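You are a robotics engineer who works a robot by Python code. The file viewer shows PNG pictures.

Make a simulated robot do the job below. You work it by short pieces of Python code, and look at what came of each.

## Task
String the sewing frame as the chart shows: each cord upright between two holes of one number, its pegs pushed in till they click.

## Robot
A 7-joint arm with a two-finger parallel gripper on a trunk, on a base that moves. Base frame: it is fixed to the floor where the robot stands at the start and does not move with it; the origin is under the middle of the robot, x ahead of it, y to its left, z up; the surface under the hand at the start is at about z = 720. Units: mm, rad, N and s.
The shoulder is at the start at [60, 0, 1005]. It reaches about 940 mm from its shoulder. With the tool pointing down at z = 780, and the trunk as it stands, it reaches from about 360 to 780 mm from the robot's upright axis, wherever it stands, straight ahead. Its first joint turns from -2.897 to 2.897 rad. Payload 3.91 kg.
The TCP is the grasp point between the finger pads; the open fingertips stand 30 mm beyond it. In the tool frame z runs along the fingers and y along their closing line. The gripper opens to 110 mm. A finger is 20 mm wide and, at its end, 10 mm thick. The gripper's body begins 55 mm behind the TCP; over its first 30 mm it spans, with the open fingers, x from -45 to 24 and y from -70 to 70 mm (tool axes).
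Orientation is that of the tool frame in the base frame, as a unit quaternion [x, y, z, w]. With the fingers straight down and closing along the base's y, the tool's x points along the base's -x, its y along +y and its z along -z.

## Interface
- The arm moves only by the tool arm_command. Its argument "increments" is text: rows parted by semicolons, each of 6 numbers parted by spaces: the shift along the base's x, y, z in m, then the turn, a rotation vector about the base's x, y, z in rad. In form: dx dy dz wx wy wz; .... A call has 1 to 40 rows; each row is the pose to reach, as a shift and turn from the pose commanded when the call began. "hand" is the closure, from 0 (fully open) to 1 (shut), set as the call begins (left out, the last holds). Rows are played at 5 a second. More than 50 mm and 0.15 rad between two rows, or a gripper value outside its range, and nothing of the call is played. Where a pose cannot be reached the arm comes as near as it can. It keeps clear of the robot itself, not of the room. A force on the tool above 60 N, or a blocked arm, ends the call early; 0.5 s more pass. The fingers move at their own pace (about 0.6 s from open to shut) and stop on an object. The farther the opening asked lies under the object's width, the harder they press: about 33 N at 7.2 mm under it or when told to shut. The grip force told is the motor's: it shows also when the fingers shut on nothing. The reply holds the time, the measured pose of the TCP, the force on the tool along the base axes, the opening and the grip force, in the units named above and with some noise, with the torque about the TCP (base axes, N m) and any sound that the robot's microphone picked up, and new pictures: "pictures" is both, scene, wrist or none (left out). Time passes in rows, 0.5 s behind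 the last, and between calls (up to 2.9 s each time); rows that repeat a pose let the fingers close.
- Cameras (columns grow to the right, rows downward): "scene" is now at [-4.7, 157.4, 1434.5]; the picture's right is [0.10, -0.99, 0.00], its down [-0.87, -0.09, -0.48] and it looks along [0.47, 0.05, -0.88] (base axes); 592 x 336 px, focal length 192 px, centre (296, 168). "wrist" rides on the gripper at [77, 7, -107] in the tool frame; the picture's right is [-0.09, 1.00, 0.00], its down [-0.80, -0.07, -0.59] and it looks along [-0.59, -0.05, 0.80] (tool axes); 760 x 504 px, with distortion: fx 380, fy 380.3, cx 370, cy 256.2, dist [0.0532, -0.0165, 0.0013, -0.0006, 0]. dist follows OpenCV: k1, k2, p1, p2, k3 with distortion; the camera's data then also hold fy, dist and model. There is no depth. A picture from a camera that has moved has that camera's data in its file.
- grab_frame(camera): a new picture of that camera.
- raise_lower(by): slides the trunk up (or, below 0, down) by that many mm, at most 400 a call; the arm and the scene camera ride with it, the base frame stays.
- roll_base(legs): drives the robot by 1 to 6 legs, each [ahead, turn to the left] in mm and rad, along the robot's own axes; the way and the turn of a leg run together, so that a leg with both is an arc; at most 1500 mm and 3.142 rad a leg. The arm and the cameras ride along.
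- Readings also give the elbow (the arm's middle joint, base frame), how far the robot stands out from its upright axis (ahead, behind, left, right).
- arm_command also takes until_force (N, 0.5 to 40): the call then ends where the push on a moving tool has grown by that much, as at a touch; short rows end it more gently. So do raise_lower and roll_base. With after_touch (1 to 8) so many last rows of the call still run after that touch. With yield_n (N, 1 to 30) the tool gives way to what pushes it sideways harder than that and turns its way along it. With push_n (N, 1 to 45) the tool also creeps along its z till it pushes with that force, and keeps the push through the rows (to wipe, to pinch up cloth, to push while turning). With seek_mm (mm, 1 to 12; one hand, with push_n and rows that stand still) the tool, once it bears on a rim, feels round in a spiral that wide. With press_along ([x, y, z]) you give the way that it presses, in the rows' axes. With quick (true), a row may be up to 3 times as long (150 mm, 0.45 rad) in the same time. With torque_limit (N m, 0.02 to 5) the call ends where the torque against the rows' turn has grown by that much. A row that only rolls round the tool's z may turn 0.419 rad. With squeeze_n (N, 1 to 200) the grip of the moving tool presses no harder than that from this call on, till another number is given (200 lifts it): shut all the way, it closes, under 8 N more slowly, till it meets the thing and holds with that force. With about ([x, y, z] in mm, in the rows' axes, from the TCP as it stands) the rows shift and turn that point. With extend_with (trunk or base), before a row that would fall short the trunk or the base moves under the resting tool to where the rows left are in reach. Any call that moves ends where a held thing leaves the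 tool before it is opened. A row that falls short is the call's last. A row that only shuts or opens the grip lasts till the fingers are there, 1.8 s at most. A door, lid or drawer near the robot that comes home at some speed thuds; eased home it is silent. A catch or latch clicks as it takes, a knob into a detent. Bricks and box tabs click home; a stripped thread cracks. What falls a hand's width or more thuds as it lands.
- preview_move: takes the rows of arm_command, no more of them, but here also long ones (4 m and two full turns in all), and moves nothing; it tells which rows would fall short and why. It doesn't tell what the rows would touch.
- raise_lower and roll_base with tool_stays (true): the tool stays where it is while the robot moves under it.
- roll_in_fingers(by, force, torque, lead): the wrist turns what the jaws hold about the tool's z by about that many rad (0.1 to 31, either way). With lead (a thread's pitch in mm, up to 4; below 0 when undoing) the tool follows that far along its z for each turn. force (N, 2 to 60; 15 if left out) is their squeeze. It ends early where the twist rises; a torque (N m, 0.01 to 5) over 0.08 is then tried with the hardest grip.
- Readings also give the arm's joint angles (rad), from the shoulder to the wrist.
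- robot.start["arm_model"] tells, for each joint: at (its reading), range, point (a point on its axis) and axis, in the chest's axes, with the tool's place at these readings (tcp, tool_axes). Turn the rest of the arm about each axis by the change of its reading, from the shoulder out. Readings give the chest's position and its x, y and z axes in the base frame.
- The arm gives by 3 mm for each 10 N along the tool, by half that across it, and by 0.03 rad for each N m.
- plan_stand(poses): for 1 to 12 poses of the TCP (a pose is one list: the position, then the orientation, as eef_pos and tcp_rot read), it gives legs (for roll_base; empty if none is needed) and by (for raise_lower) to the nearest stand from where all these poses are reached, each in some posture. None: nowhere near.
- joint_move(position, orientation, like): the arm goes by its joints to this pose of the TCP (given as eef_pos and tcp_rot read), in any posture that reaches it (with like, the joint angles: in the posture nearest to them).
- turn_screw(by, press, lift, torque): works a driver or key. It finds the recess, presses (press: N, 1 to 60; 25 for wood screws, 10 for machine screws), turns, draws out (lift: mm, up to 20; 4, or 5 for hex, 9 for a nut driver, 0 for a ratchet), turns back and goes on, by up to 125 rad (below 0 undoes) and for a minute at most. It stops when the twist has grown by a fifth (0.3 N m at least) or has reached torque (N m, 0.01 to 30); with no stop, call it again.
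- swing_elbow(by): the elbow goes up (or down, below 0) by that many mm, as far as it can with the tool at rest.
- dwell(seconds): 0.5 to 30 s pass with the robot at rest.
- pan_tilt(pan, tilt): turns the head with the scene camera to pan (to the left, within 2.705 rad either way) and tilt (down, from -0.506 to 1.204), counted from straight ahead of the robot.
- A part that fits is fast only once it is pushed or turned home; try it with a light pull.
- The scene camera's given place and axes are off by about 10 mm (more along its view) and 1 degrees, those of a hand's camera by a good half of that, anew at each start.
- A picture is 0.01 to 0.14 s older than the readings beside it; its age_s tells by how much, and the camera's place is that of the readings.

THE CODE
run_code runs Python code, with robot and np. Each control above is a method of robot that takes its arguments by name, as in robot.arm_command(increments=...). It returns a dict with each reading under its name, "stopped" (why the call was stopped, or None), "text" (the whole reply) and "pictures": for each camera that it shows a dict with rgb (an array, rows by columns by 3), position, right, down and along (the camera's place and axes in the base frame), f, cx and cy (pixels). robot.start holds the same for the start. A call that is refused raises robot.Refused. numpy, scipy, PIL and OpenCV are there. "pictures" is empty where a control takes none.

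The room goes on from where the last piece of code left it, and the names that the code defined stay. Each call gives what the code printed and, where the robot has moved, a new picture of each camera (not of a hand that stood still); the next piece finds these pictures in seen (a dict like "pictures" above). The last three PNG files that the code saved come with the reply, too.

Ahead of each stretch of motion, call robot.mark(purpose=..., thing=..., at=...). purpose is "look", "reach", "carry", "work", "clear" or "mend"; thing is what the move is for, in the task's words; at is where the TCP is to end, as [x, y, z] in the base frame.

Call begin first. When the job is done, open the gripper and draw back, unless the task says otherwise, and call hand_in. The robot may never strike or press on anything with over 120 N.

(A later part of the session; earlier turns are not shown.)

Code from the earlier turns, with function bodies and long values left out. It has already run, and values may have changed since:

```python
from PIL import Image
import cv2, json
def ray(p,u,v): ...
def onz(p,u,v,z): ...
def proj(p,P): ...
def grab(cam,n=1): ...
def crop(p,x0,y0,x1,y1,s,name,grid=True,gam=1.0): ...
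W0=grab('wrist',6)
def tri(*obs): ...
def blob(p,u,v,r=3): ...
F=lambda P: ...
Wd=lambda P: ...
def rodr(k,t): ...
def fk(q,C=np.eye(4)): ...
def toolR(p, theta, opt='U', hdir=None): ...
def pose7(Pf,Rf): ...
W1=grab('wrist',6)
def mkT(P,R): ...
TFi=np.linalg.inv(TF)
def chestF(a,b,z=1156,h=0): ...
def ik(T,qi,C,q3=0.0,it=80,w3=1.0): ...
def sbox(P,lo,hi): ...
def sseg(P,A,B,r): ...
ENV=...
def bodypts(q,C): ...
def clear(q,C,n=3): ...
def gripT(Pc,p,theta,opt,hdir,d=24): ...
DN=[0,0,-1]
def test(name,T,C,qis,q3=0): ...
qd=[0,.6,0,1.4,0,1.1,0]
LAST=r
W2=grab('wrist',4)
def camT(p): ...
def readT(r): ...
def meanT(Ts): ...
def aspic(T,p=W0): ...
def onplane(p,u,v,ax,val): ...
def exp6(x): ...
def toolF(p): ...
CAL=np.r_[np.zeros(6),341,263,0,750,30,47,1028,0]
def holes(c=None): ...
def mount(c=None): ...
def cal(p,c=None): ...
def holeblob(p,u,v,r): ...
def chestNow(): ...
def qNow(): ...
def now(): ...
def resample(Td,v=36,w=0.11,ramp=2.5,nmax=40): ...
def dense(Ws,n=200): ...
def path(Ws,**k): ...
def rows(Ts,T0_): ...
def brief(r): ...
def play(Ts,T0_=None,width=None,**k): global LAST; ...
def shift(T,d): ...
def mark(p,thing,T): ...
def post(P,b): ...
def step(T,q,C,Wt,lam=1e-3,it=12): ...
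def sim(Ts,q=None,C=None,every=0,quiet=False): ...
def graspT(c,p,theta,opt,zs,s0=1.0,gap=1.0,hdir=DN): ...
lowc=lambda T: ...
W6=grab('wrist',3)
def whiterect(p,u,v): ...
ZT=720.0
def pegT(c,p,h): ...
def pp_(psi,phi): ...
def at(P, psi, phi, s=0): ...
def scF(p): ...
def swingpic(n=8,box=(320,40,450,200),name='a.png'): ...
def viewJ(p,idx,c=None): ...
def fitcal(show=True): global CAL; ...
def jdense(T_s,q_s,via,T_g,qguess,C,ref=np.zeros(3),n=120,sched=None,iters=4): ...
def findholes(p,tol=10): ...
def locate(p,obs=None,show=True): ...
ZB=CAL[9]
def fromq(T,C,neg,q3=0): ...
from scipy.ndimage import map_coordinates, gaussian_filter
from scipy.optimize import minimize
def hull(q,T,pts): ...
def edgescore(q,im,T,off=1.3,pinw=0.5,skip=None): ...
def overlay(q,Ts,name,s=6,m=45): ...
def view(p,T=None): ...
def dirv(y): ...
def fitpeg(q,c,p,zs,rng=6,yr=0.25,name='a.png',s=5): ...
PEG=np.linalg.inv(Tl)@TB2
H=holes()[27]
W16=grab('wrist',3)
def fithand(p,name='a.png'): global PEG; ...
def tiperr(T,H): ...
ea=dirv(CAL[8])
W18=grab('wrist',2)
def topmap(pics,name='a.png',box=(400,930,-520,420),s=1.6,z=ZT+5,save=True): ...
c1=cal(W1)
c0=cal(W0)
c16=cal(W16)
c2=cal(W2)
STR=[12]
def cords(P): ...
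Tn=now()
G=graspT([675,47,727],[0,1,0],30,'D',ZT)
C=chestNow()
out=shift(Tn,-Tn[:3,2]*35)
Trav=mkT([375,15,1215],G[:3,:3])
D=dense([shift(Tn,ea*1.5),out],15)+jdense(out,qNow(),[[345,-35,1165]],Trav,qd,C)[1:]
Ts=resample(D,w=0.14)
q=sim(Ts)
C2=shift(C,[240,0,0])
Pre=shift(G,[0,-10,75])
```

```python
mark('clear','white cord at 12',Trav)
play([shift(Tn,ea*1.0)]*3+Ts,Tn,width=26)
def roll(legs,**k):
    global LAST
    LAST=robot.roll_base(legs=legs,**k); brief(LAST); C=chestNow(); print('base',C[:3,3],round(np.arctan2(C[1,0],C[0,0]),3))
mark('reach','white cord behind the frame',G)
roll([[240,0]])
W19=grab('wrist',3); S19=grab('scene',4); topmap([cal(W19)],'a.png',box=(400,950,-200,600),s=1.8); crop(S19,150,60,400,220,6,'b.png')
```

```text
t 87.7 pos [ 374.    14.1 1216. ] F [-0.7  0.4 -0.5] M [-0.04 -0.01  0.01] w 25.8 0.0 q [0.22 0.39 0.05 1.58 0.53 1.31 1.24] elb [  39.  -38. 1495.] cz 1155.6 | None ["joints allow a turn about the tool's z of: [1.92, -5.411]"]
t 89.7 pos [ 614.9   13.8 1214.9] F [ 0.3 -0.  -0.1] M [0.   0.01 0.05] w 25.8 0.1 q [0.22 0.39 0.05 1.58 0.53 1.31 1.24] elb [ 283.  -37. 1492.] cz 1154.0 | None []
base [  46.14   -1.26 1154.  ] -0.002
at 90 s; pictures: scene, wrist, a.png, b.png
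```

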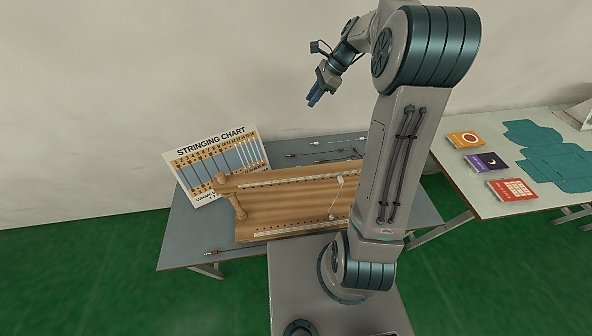

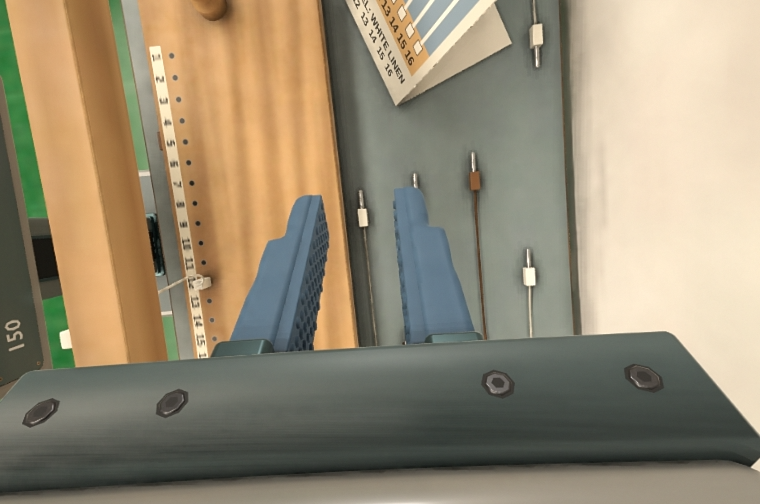

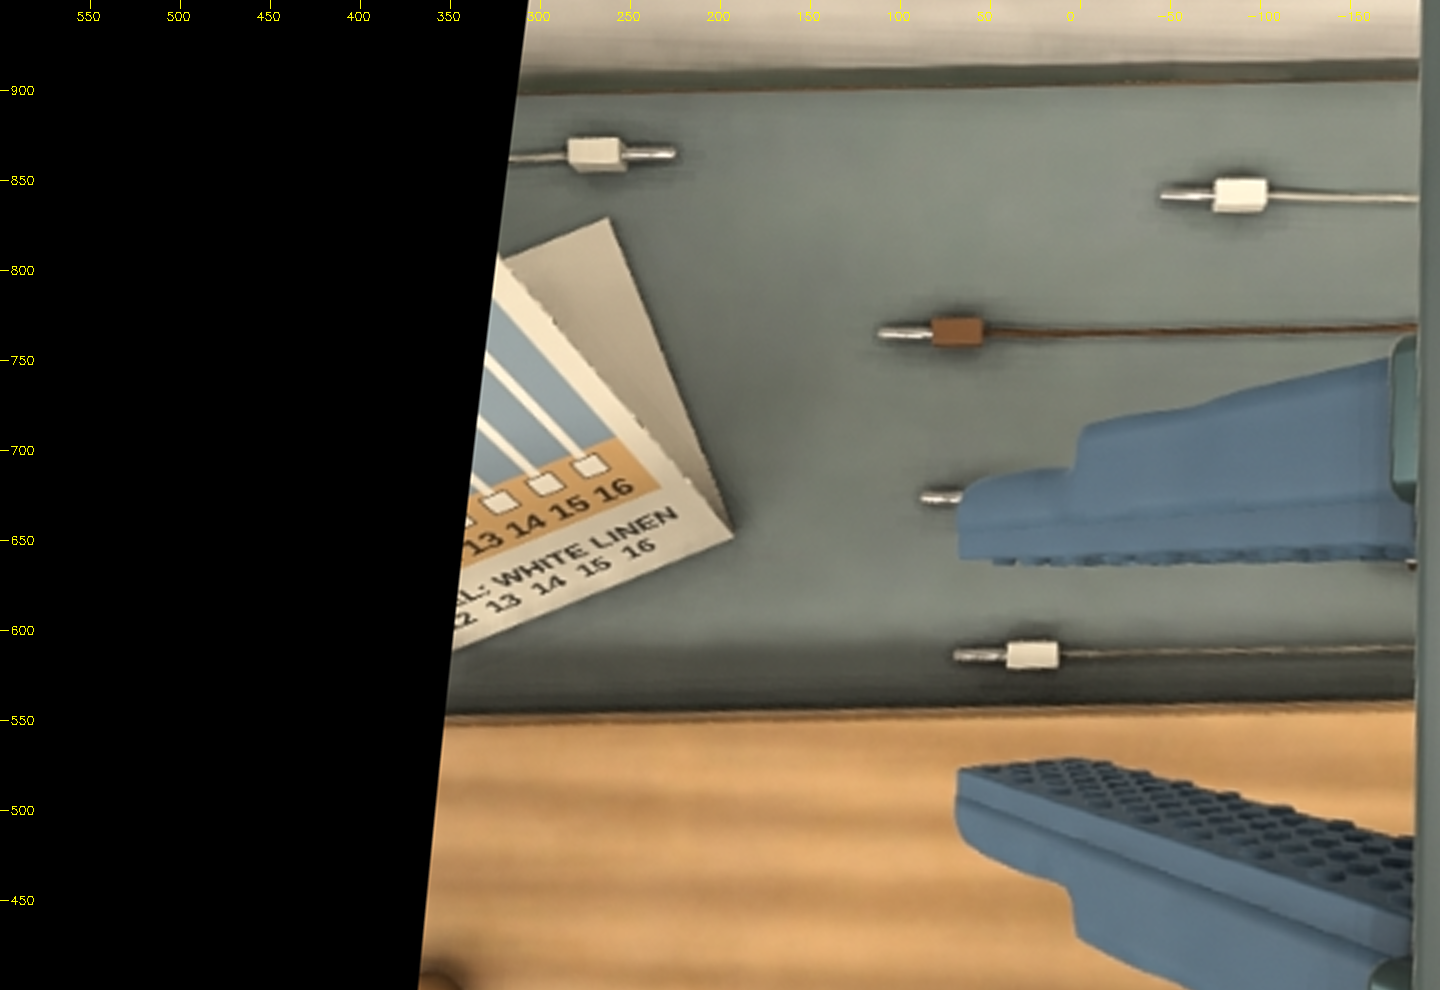

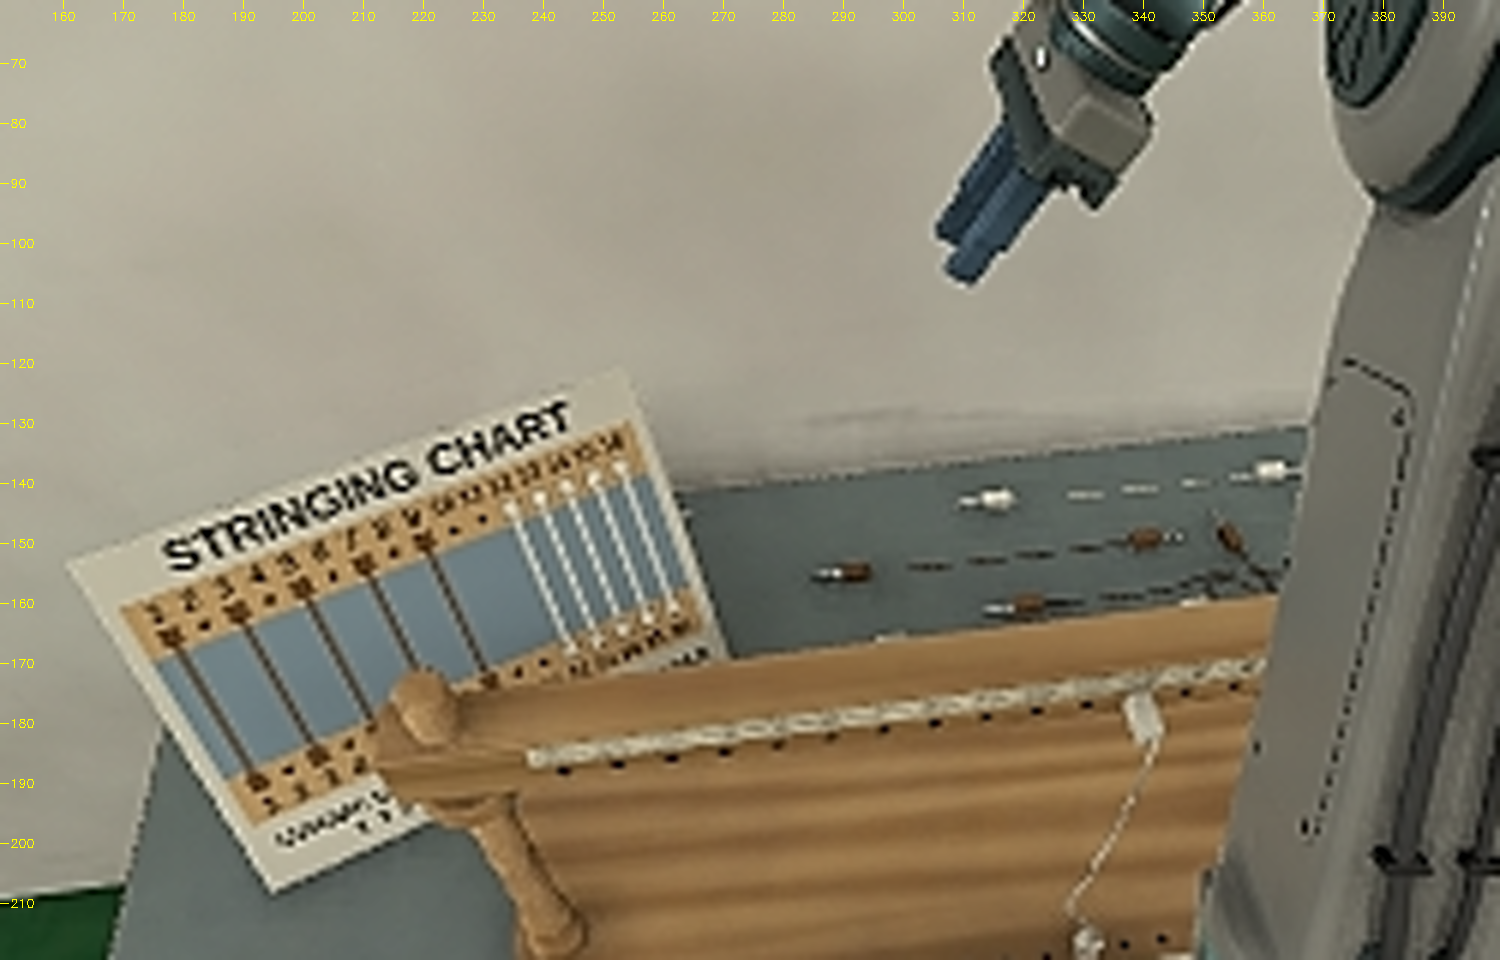

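```python
Tn=now(); G=graspT([674,45,727],[0,1,0],30,'D',ZT); Pre=shift(G,[0,-6,55])
Ts=path([Tn,shift(G,[-8,-22,260]),Pre],v=42); sim(Ts); play(Ts,Tn,width=30)
Wp=grab('wrist',3); Tl=toolF(Wp); TA=fitpeg(view(Wp,Tl),[674,45],[0,1,0],ZT)
```

```text
rows 13 end q [0.2  1.17 0.11 1.45 0.66 0.73 0.87] max dq 0.09 err 0.0 lim 0.71 ['hand-board 78@12', 'upper-bar 94@12', 'upper-cords 104@12', 'fore-bar 107@12', 'hand-table 112@12']
t 92.6 pos [672.9  27.7 809.6] F [-0.4 -0.1 -0.7] M [0.01 0.   0.03] w 30.0 0.1 q [0.21 1.17 0.12 1.45 0.64 0.73 0.89] elb [ 464.  -71. 1269.] cz 1154.1 | None ["joints allow a turn about the tool's z of: [2.443, -5.061]"]
peg [672.15  45.49 727.  ] yaw 90.0 score 19.82
at 93 s; pictures: scene, wrist, a.png
```

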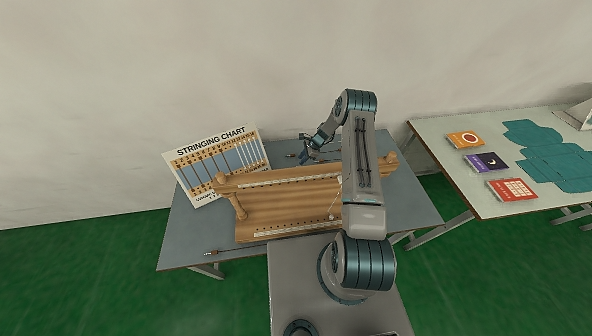

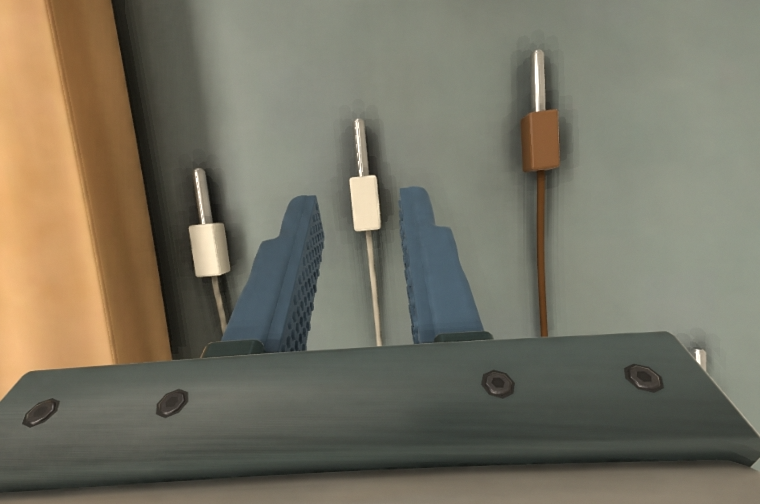

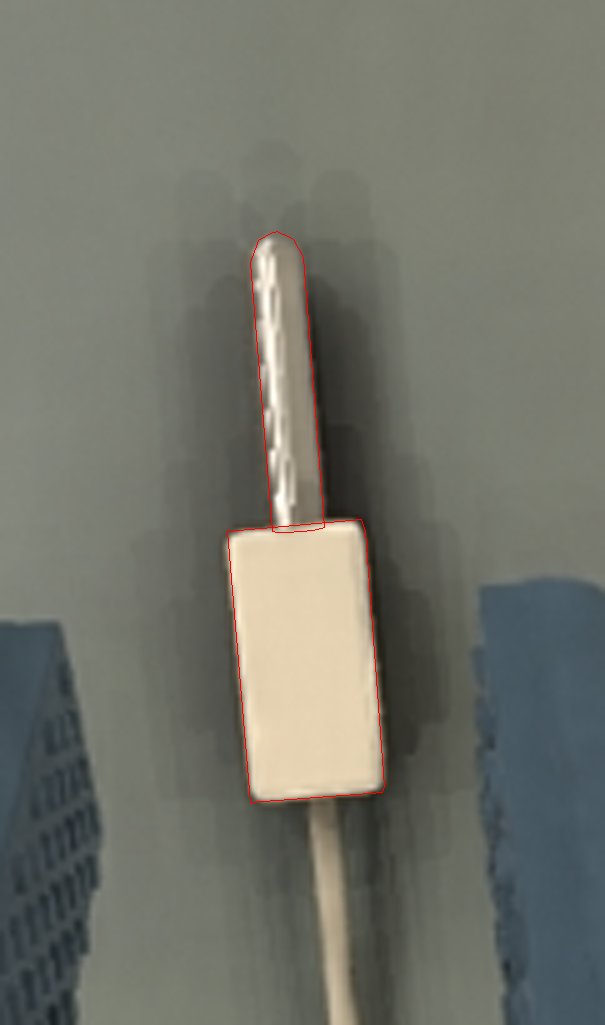

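```python
def est(p): return meanT([toolF(p),TFi@readT(LAST)])
def descend(TA,theta,opt,zs,Tl,s0=0.5,gap=1.0,hdir=DN,**k):
    global PEG
    G=graspT(TA[:3,3],TA[:3,0],theta,opt,zs,s0=s0,gap=gap,hdir=hdir); d=Tl[:3,3]-G[:3,3]
    play(path([Tl,shift(G,[d[0]*.08,d[1]*.08,20]),G],ramp=3),Tl,**k)
    W=grab('wrist',3); T=est(W); print('err',T[:3,3]-G[:3,3],'low',round(lowc(T)-zs,2))
    TB=fitpeg(view(W,T),TA[:3,3],TA[:3,0],zs,rng=3,yr=0); P=np.linalg.inv(T)@TB; print('in hand',P[:3,3],P[:3,0],'s0',round(((T@np.array([0,0,30,1]))[:3]-TB[:3,3])@TB[:3,0],1))
    P[1,3]=0.25; P[:3,:3]=pegT([0,0,0],P[:3,0]*[1,0,1],P[:3,2]*[1,0,1])[:3,:3]; PEG=P
    return T,W
Tl=est(Wp); TA=fitpeg(view(Wp,Tl),[672,45],[0,1,0],ZT,rng=1.5,yr=0,name=None)
Tl,Wg=descend(TA,30,'D',ZT,Tl)
def fit3(p,P0,name=None):
    q=aspic(mount()); q['rgb']=p['rgb']; f=p['rgb'].astype(float); im=[gaussian_filter(f[:,:,k],0.7) for k in range(3)]; best=None
    for z0 in (-1.5,0,1.5):
        r=minimize(lambda x:-edgescore(q,im,P0@exp6([*x,0,0,0]),pinw=1.0),[0,0,z0],method='Nelder-Mead',options=dict(initial_simplex=np.array([0,0,z0])+np.r_[np.zeros((1,3)),np.eye(3)*.6],xatol=.02,fatol=1e-3))
        if best is None or r.fun<best.fun: best=r
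    P=P0@exp6([*best.x,0,0,0]); print('fit3 along,side,depth',best.x,round(-best.fun,1))
    if name: overlay(q,[P],name,5,30)
    return P
```

```text
peg [672.13  46.45 727.  ] yaw 90.0 score 19.94
t 93.7 pos [671.9  30.6 751.9] F [0.3 0.1 0.2] M [ 0.03 -0.    0.02] w 30.0 0.2 q [0.21 1.3  0.13 1.37 0.65 0.68 0.84] elb [ 475.  -74. 1224.] cz 1154.1 | None ["joints allow a turn about the tool's z of: [2.443, -4.887]"]
err [ 0.09 -1.54  0.42] low 1.41
peg [673.07  45.87 727.  ] yaw 90.1 score 19.03
in hand [ 0.75  0.79 29.73] [ 0.87 -0.    0.5 ] s0 -0.5
at 94 s; pictures: scene, wrist, a.png
```

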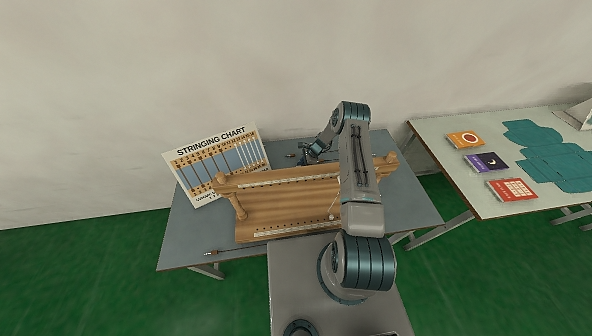

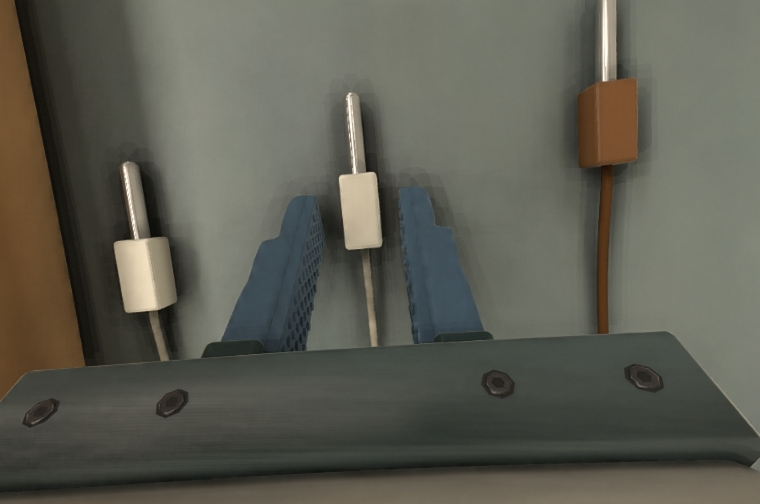

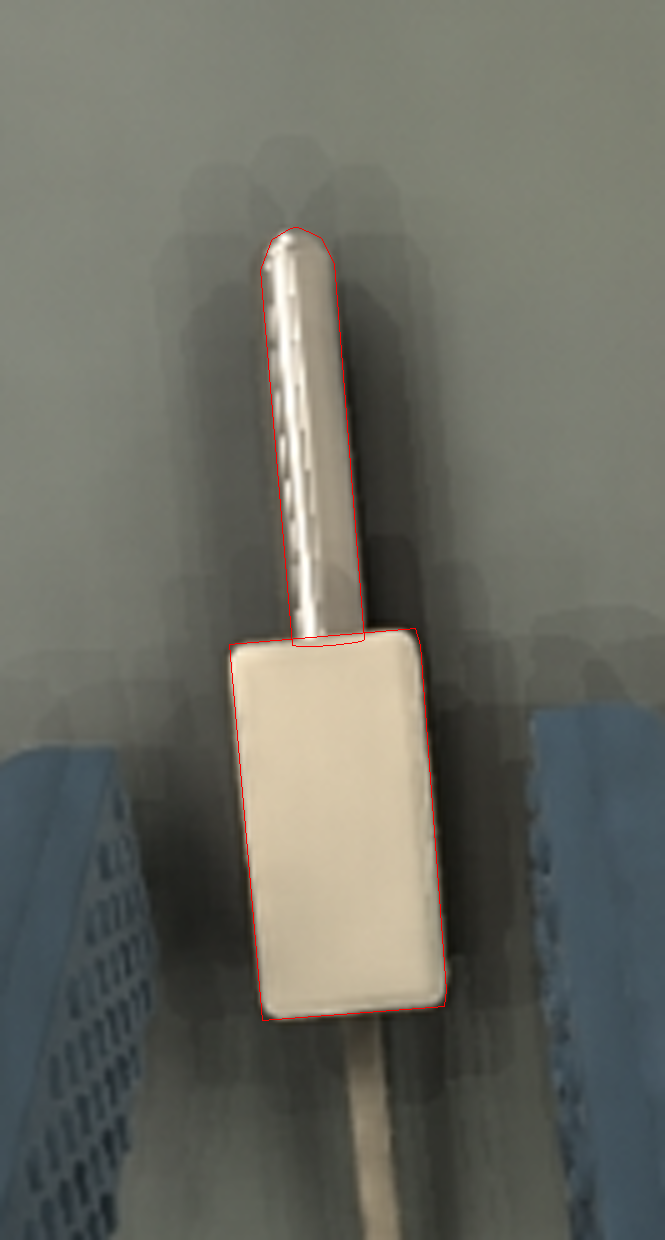

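```python
print('depth check first grip',end=' '); _=fit3(W6,np.linalg.inv(toolF(W6))@pegT([284.58,-424.15,727],[0,-1,0],DN)); print('now',end=' '); _=fit3(Wg,PEG@exp6([0,.5,0,0,0,0]))
up=[Tl,at([673,45,742],90,0,-14),at([674,58,785],90,3,-14),at([675,-15,908],100,15,-14),at([677,-150,985],135,26,-14),at([678,-245,1018],165,28,-14),at([678,-261,1045],172,28,-14),at([672,-270,1085],177,28,-14),at([630,-335,1135],180,28,-14)]
D=dense(up,300); Ts=resample(D,v=30,w=0.12,ramp=4); sim(Ts)
mark('carry','second white cord to hole 13',at(holes()[12],180,90,14))
play([Tl]*4+Ts,Tl,width=0)
Wc=grab('wrist',1); PEG_A=PEG.copy()
```

```text
depth check first grip fit3 along,side,depth [-0.08 -0.62  1.78] 22.9
now fit3 along,side,depth [ 0.03 -0.03  1.26] 24.2
rows 27 end q [ 0.56  0.69 -0.01  1.16 -0.01  1.32 -0.57] max dq 0.14 err 0.0 lim 0.69 ['hand-board 45@0', 'hand-table 58@0', 'upper-bar 64@0', 'upper-cords 76@0', 'flange-table 85@0']
t 100.4 pos [ 619.2 -334.  1158.2] F [-0.1  1.2 -0.3] M [-0.01  0.   -0.04] w 13.0 33.1 q [ 0.59  0.69  0.03  1.16 -0.04  1.32 -0.55] elb [ 333. -151. 1422.] cz 1154.1 | None ["joints allow a turn about the tool's z of: [4.014, -2.793]"]
at 102 s; pictures: scene, wrist
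```

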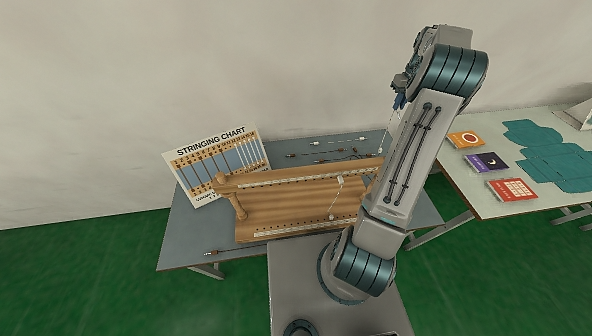

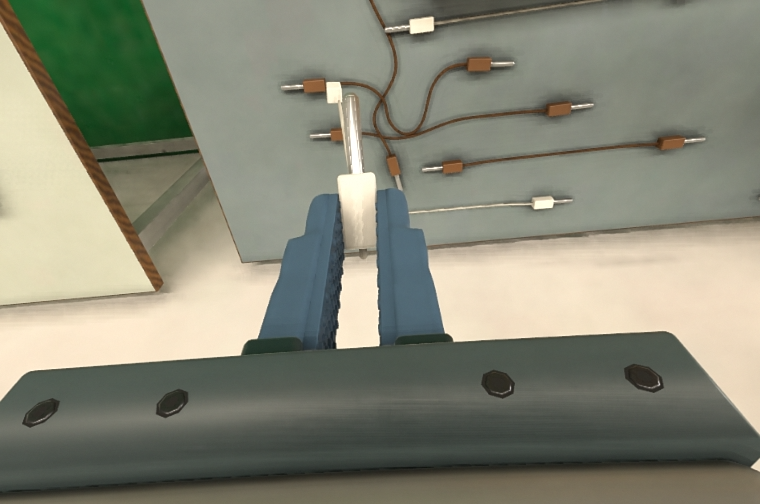

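```python
crop(Wc,270,0,720,230,3.3,'b.png'); W_tangle=Wc
roll([[-272,0]])
swingpic(8,(300,0,430,200))
```

```text
t 107.2 pos [ 342.8 -335.4 1158.6] F [0.5 0.1 0.4] M [ 0.02 -0.05  0.  ] w 13.0 33.4 q [ 0.59  0.69  0.03  1.16 -0.04  1.32 -0.55] elb [  56. -148. 1425.] cz 1154.4 | None []
base [-228.49    1.   1154.4 ] -0.005
at 111 s; pictures: scene, wrist, b.png, a.png
```

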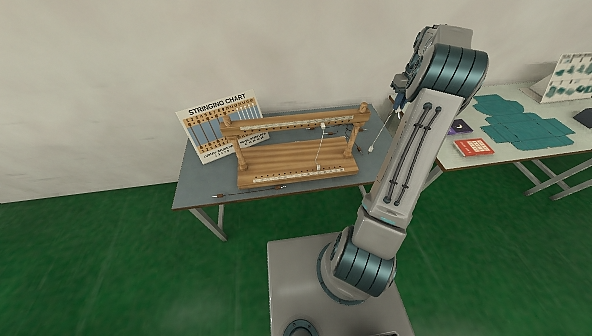

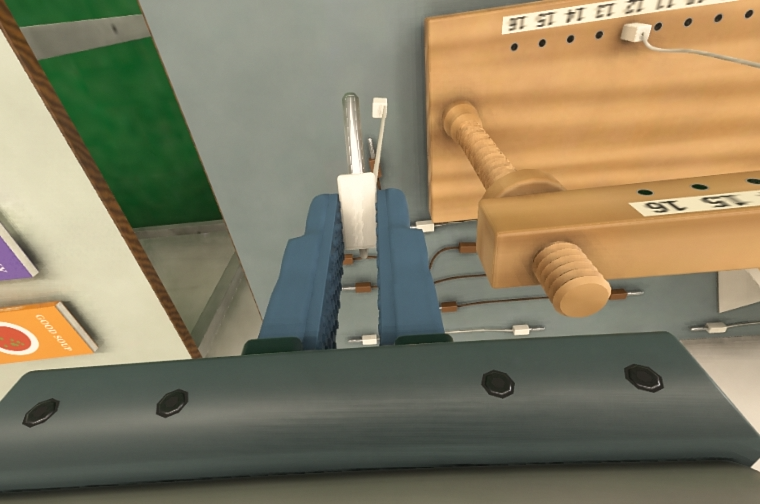

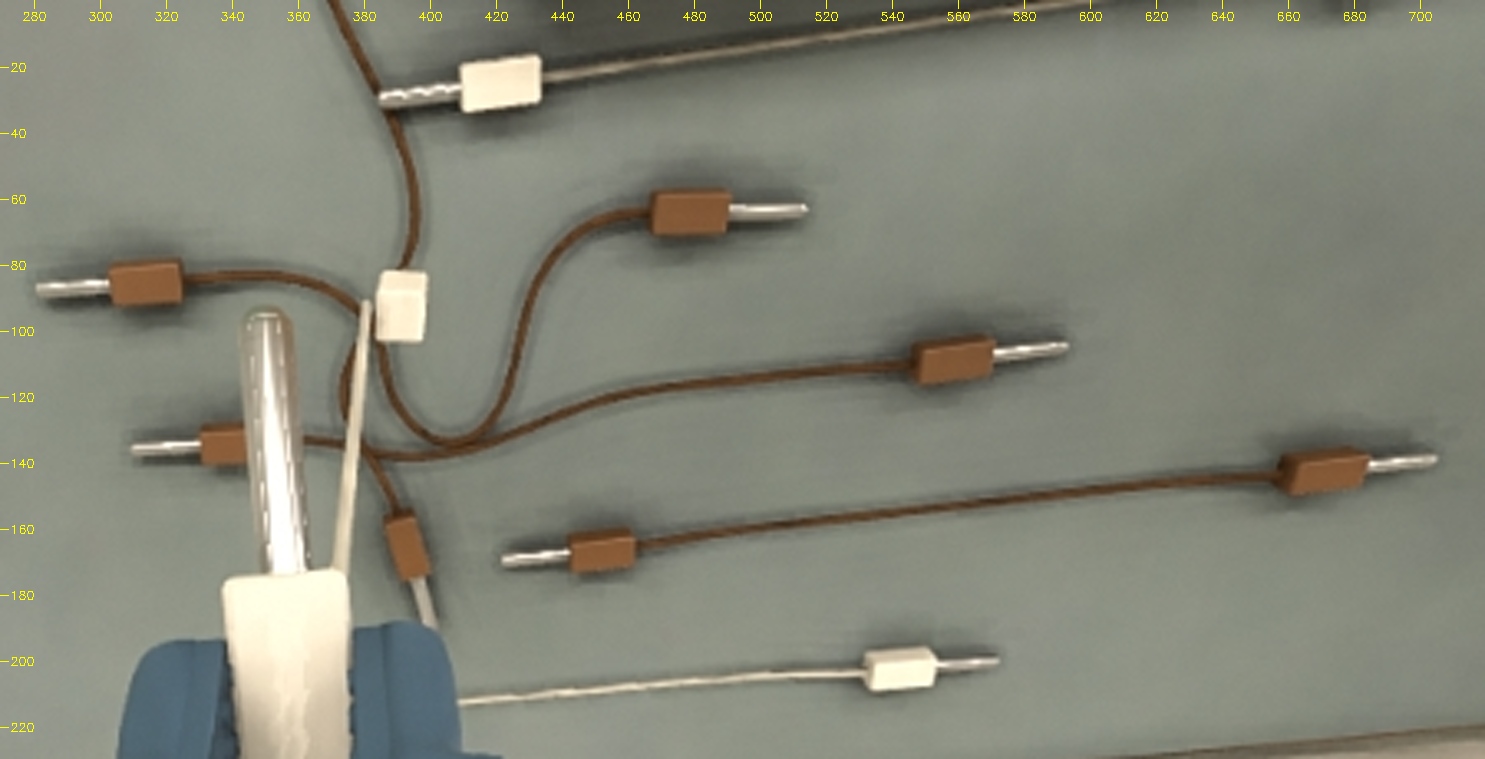

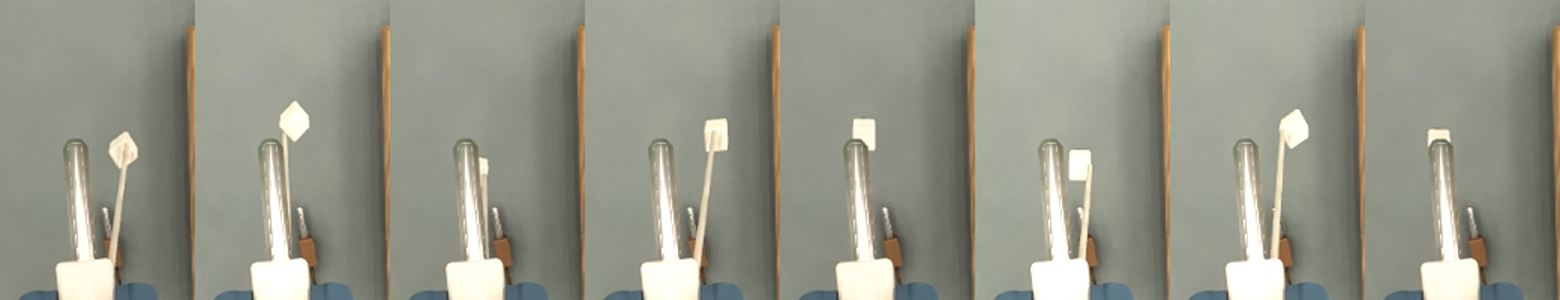

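```python
HY=np.degrees(CAL[8]); ea=dirv(CAL[8]); eb=dirv(CAL[8]+np.pi/2)
def laypath(first,via,k,hz=18,**kw):
    Tn=now(); C=chestNow(); D1=dense([Tn]+first,120); q1=sim(D1[::4],quiet=True); Hov=at(holes()[k-1]+[0,0,hz],180+HY,90,43.7)
    D2=jdense(D1[-1],q1,via,Hov,fromq(Hov,C,True),C,(PEG@np.array([-14,0,0,1]))[:3])
    Ts=resample(D1+D2[1:],**{**dict(v=22,w=0.1,ramp=5),**kw}); sim(Ts); return Tn,Ts
r=robot.dwell(seconds=3)
Tn,Ts=laypath([at([354,-285,1128],180,28,-14),at([356,-252,1098],180,28,-14),at([353,-231,1072],180,29,-14),at([340,-192,1040],180,36,-14)],[[326,-152,980],[332,-120,910],[342,-97,868]],13)
play(Ts,Tn)
Wh=grab('wrist',3); Tl=locate(Wh); H=holes()[12]; print(tiperr(Tl,H)); fithand(Wh); print(tiperr(Tl,H))
```

```text
rows 25 end q [ 0.46  1.1   0.19  2.27 -0.27 -1.2  -0.26] max dq 0.18 err 0.0 lim 0.27 ['hand-cords 30@14', 'hand-postR 32@9', 'hand-bar 47@11', 'flange-postR 60@9', 'flange-cords 73@20']
t 122.8 pos [316.1 -81.  846.8] F [ 0.2  0.2 -0.2] M [0.01 0.   0.  ] w 13.0 32.9 q [ 0.52  1.11  0.25  2.27 -0.26 -1.18 -0.32] elb [ 143. -172. 1290.] cz 1153.5 | None ["joints allow a turn about the tool's z of: [4.887, -4.538]"]
holes [10, 11, 13, 14, 15] shift [ 0.3  -0.24 -1.48] [0.42 0.05 0.55] rms px 0.1
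[-0.74 -0.2  17.05]
in hand [-0.  -0.3] along 14.51
[-0.74 -0.5  17.05]
at 123 s; pictures: scene, wrist, a.png
```

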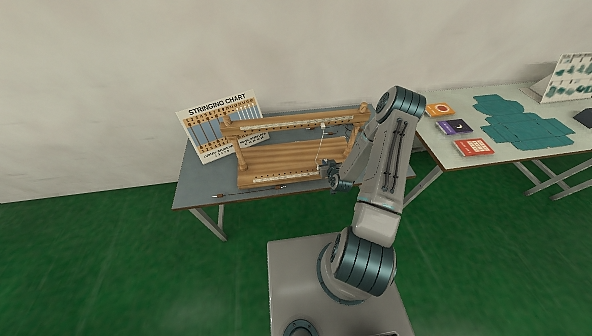

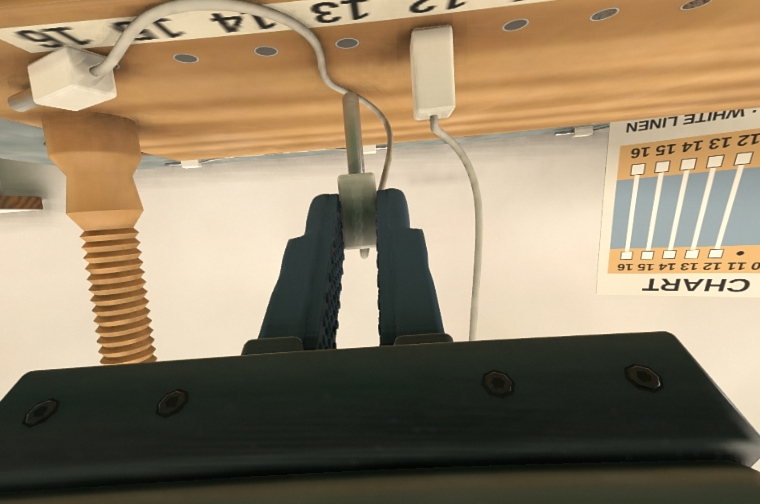

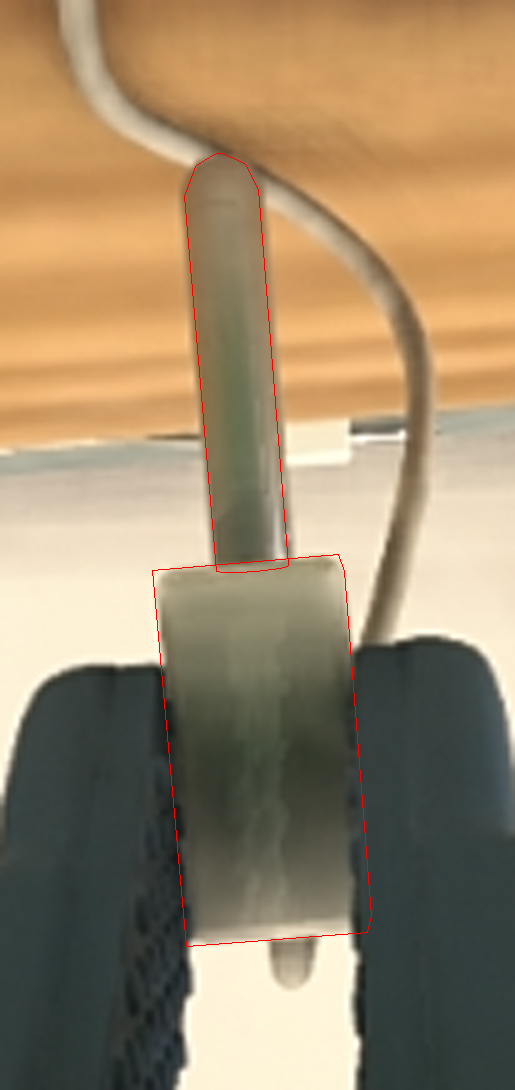

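```python
def feed(k,top,Tl,aim=(0,0,0),depth=14,f=6):
    H=holes()[k-1+16*top]+np.array(aim,float); ax=ea if top else np.array([0,0,-1.]); d0=tiperr(Tl,H)@ax
    ds=np.r_[np.linspace(d0,-2,max(2,int(np.ceil((-2-d0)/4.5))+1))[1:],1.5,5.5,10,depth] if d0<-3 else np.linspace(d0,depth,5)[1:]
    r=play([at(H+ax*d,HY if top else 180+HY,0 if top else 90,43.7) for d in ds],Tl,until_force=f)
    W=grab('wrist',2); T=locate(W) if top else est(W); e=tiperr(T,H-aim); print('tip',e); return r['stopped'] is None,T,e@ax
def home(top,T,d,over=4.8,side=(0,0,0)):
    ax=ea if top else np.array([0,0,-1.]); tot=29.7+over-d
    r=play([shift(T,ax*x+np.array(side,float)*min(1,(i+1)/2)) for i,x in enumerate(list(np.linspace(0,tot-5,5)[1:])+[tot-3,tot-1.3,tot])],T,until_force=30); return r
def tug(top,back):
    ax=ea if top else np.array([0,0,-1.]); T=now(); return play([shift(T,-ax*x) for x in (back*.55,back,back)],T)
mark('work','white cord, lower peg into hole 13',at(H,180+HY,90,14))
ok,T,d=feed(13,0,Tl,aim=(-0.2,0.3,0))
if ok: r=home(0,T,d); W=grab('wrist',2); print(tiperr(est(W),H))
```

```text
t 124.9 pos [315.6 -81.2 816.9] F [-2.4  0.6  1.4] M [ 0.03  0.1  -0.01] w 13.0 33.4 q [ 0.51  1.19  0.23  2.21 -0.28 -1.21 -0.32] elb [ 156. -175. 1262.] cz 1153.5 | None ["joints allow a turn about the tool's z of: [4.887, -4.538]"]
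tip [ -0.81   0.08 -11.72]
t 126.7 pos [315.5 -80.7 799.9] F [-4.3  0.4 15.5] M [ 0.01 -0.16 -0.04] w 13.0 32.9 q [ 0.51  1.25  0.22  2.17 -0.3  -1.24 -0.33] elb [ 157. -178. 1237.] cz 1154.8 | None ["joints allow a turn about the tool's z of: [4.887, -4.363]", 'heard: snap']
[  0.14   0.35 -28.8 ]
at 127 s; pictures: scene, wrist
```

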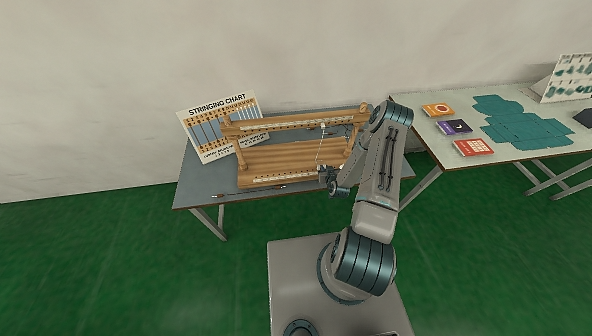

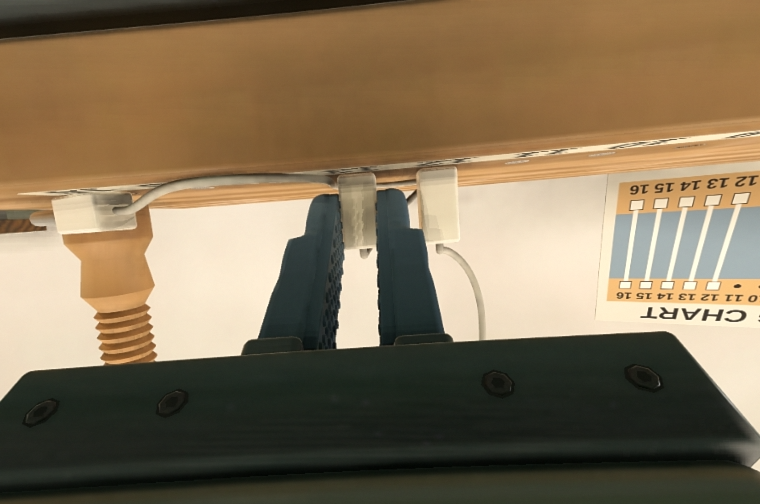

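```python
tug(0,7.5)
q=view(Wh,Tl); r_=onz(q,97,72,ZB+7); t_=onz(q,9,103,ZB+7); print(r_,t_); p_=(t_-r_)/np.linalg.norm(t_-r_)
TB=fitpeg(q,r_+14*p_,p_,ZB,rng=3,yr=0.13,s=4)
def toB(TB,theta,zs,via,off=70,neg=True,backoff=(-24,0,14)):
    p=TB[:3,0]; GB=graspT(TB[:3,3],p,theta,'U',zs,s0=0.5); PB=shift(GB,np.array([-8,0,off])-12*p); Tn=now(); C=chestNow(); back=shift(Tn,backoff)
    D1=dense([Tn,back],20); D2=jdense(back,sim(D1[::5],quiet=True),via,PB,fromq(PB,C,neg),C); Ts=resample(D1+D2[1:],w=0.13); q=sim(Ts); sim(path([PB,GB]),q); return Tn,Ts,GB
Tn,Ts,GB=toB(TB,28,ZB,[[280,-112,850]])
```

```text
t 127.4 pos [315.5 -81.1 799.5] F [-1.7  0.1 -3.7] M [0.03 0.05 0.04] w 13.0 32.4 q [ 0.51  1.24  0.22  2.18 -0.29 -1.22 -0.32] elb [ 156. -173. 1243.] cz 1153.7 | None ["joints allow a turn about the tool's z of: [4.887, -4.538]"]
[ 331.34 -167.1   776.17] [ 354.78 -220.18  776.17]
peg [ 337.38 -180.6   776.17] yaw -61.9 score 12.68
rows 14 end q [ 0.41  0.88  0.3   2.    1.44 -0.59 -0.7 ] max dq 0.2 err 0.0 lim 0.23 ['hand-cords 0@12', 'wrist-cords 15@13', 'fore-cords 22@13', 'flange-cords 24@13', 'cam-cords 34@13']
rows 4 end q [ 0.4   1.06  0.27  1.88  1.3  -0.59 -0.6 ] max dq 0.08 err 0.0 lim 0.58 ['hand-cords 0@0', 'wrist-cords 1@3', 'fore-cords 8@3', 'cam-cords 14@3', 'flange-cords 15@3']
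at 127 s; pictures: scene, wrist, a.png
```

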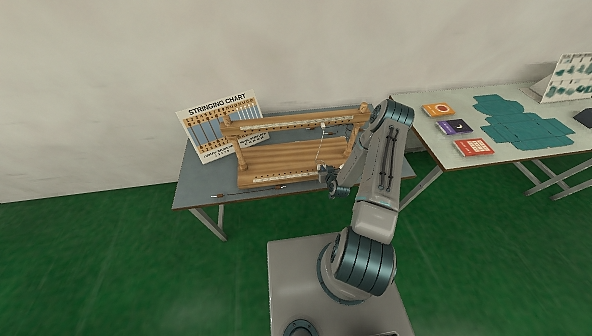

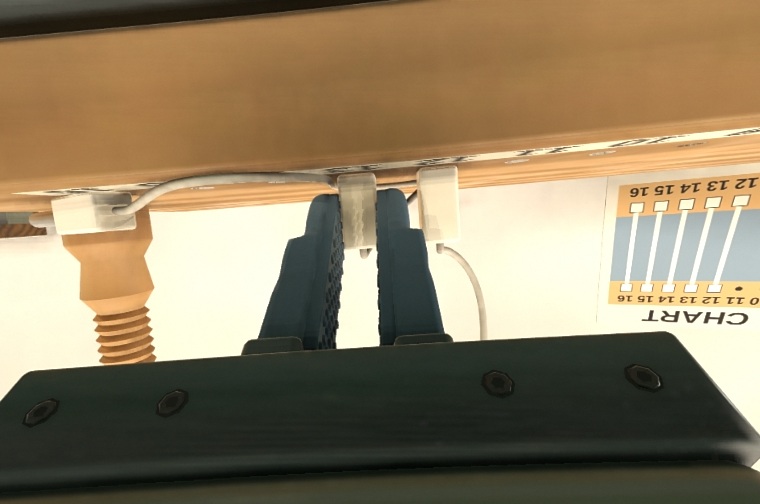

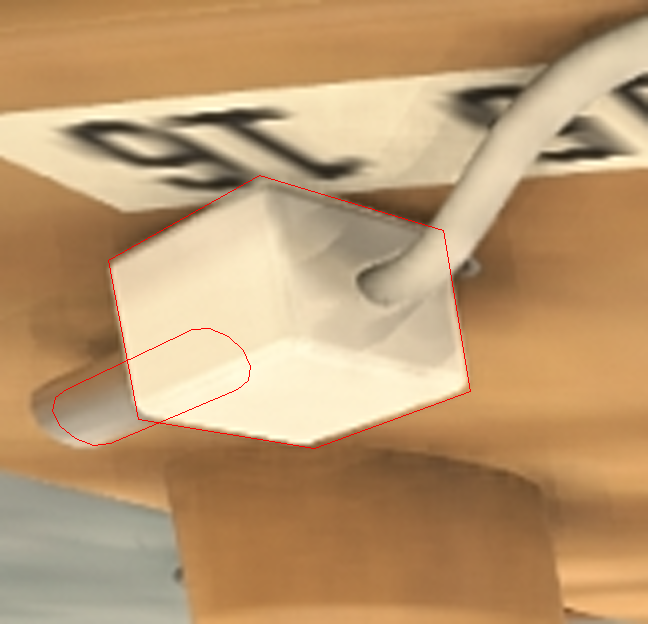

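```python
for th in (20,15,10):
    Tn,Ts,GB=toB(TB,th,ZB,[[278,-118,845]],off=55)
```

```text
rows 16 end q [ 0.43  0.9   0.27  1.93  1.7  -0.46 -0.99] max dq 0.2 err 0.0 lim 0.24 ['hand-cords 4@9', 'wrist-cords 13@13', 'fore-cords 20@13', 'flange-cords 26@12', 'cam-cords 27@15']
rows 4 end q [ 0.41  1.04  0.23  1.82  1.6  -0.44 -0.91] max dq 0.06 err 0.0 lim 0.64 ['wrist-cords 7@3', 'cam-cords 11@3', 'hand-cords 14@0', 'fore-cords 14@3', 'flange-cords 21@3']
rows 17 end q [ 0.48  0.91  0.3   1.89  1.93 -0.44 -1.24] max dq 0.21 err 0.0 lim 0.24 ['hand-cords -4@10', 'wrist-cords 8@13', 'fore-cords 15@13', 'flange-cords 22@12', 'cam-cords 24@16']
rows 4 end q [ 0.45  1.05  0.25  1.78  1.85 -0.41 -1.19] max dq 0.06 err 0.0 lim 0.68 ['cam-cords 10@3', 'wrist-cords 16@2', 'wrist-bar 20@2', 'fore-cords 23@2', 'hand-cords 25@0']
rows 18 end q [ 0.54  0.93  0.35  1.84  2.13 -0.47 -1.48] max dq 0.21 err 0.0 lim 0.24 ['hand-cords -4@10', 'wrist-cords 0@13', 'fore-cords 7@13', 'flange-cords 14@13', 'wrist-bar 20@16']
rows 4 end q [ 0.52  1.07  0.31  1.73  2.08 -0.44 -1.45] max dq 0.06 err 0.0 lim 0.73 ['wrist-bar 10@2', 'cam-cords 12@3', 'fore-bar 17@2', 'flange-bar 24@2', 'wrist-cords 27@0']
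at 127 s; pictures: none, as the robot has not moved
```

```python
Tn,Ts,GB=toB(TB,17,ZB,[[268,-115,832],[285,-160,850]],off=55)
mark('reach','free peg of the white cord at 13',GB)
play([shift(Tn,[0,0,-0.8])]*3+Ts,Tn,width=21)
Wp=grab('wrist',3); Tl=locate(Wp); TB=fitpeg(view(Wp,Tl),TB[:3,3],TB[:3,0],ZB,rng=4.5,yr=0.13)
```

```text
rows 17 end q [ 0.45  0.9   0.28  1.91  1.84 -0.44 -1.14] max dq 0.2 err 0.0 lim 0.23 ['hand-cords 9@13', 'wrist-cords 13@13', 'fore-cords 20@13', 'cam-cords 25@16', 'flange-cords 27@13']
rows 4 end q [ 0.43  1.04  0.24  1.8   1.76 -0.41 -1.08] max dq 0.06 err 0.0 lim 0.67 ['cam-cords 10@3', 'wrist-cords 12@2', 'fore-cords 19@2', 'hand-cords 21@0', 'wrist-bar 24@2']
t 131.9 pos [ 320.6 -161.8  858.6] F [-0.  -0.4 -0.2] M [ 0.02  0.01 -0.02] w 21.2 0.0 q [ 0.42  0.9   0.24  1.91  1.86 -0.43 -1.15] elb [ 126. -121. 1360.] cz 1153.9 | None ["joints allow a turn about the tool's z of: [4.887, -1.92]"]
holes [15] shift [1.31 0.4  0.27] [-0.4  -0.08  0.19] rms px 0.02
peg [ 337.16 -180.86  776.17] yaw -63.4 score 16.62
at 132 s; pictures: scene, wrist, a.png
```

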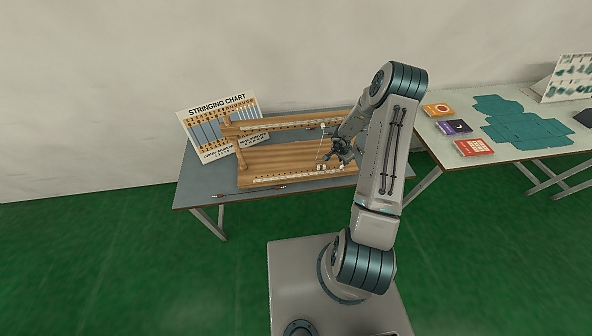

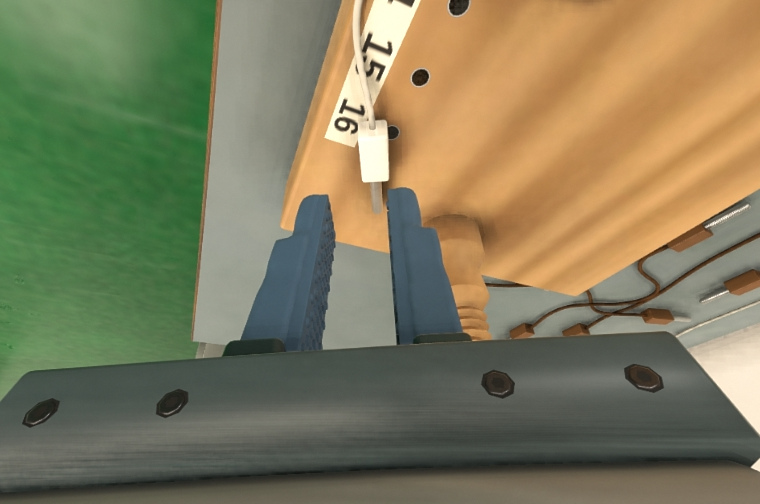

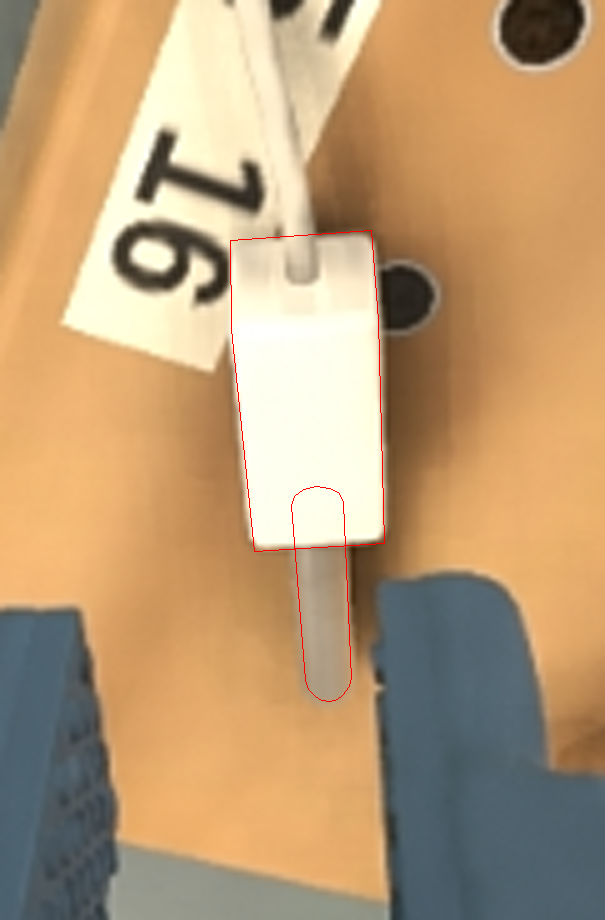

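```python
Tl,Wg=descend(TB,17,'U',ZB,Tl,s0=-0.5,width=28); _=fit3(Wg,PEG)
def toTop(k,via,Tl,hz=12):
    C=chestNow(); Hov=at(holes()[k+15]-ea*hz,HY,0,43.7); lift=shift(Tl,[-1,0,12])
    D=dense([Tl,lift],10)+jdense(lift,qNow(),via,Hov,fromq(Hov,C,False),C,PEG[:3,3])[1:]; Ts=resample(D,v=32,w=0.12,ramp=3.5); sim(Ts)
    A=holes()[k-1]+[0,0,28]; print('max cord span',max(np.linalg.norm((T@PEG@np.array([-14,0,0,1]))[:3]-A) for T in Ts).round()); return Ts
Ts=toTop(13,[[315,-170,850],[300,-125,945],[312,-90,1022]],Tl)
```

```text
t 133.2 pos [ 332.9 -172.3  800.7] F [0.5 0.8 3.1] M [-0.01  0.05 -0.03] w 27.7 0.1 q [ 0.4   1.04  0.2   1.8   1.8  -0.38 -1.08] elb [ 152. -128. 1314.] cz 1154.0 | None ["joints allow a turn about the tool's z of: [4.887, -1.92]"]
err [-0.61 -0.02 -0.44] low 0.57
peg [ 336.26 -180.57  776.17] yaw -63.7 score 15.75
in hand [-1.2  -0.17 26.67] [-0.96 -0.01  0.29] s0 -0.2
fit3 along,side,depth [1.72 0.63 1.55] 19.0
rows 15 end q [ 0.06  0.38 -0.15  2.02  0.25  0.48 -0.42] max dq 0.2 err 0.0 lim 0.38 ['cam-cords 9@0', 'wrist-cords 12@0', 'fore-cords 19@0', 'wrist-bar 23@1', 'hand-cords 25@2']
max cord span 248.0
at 133 s; pictures: scene, wrist, a.png
```

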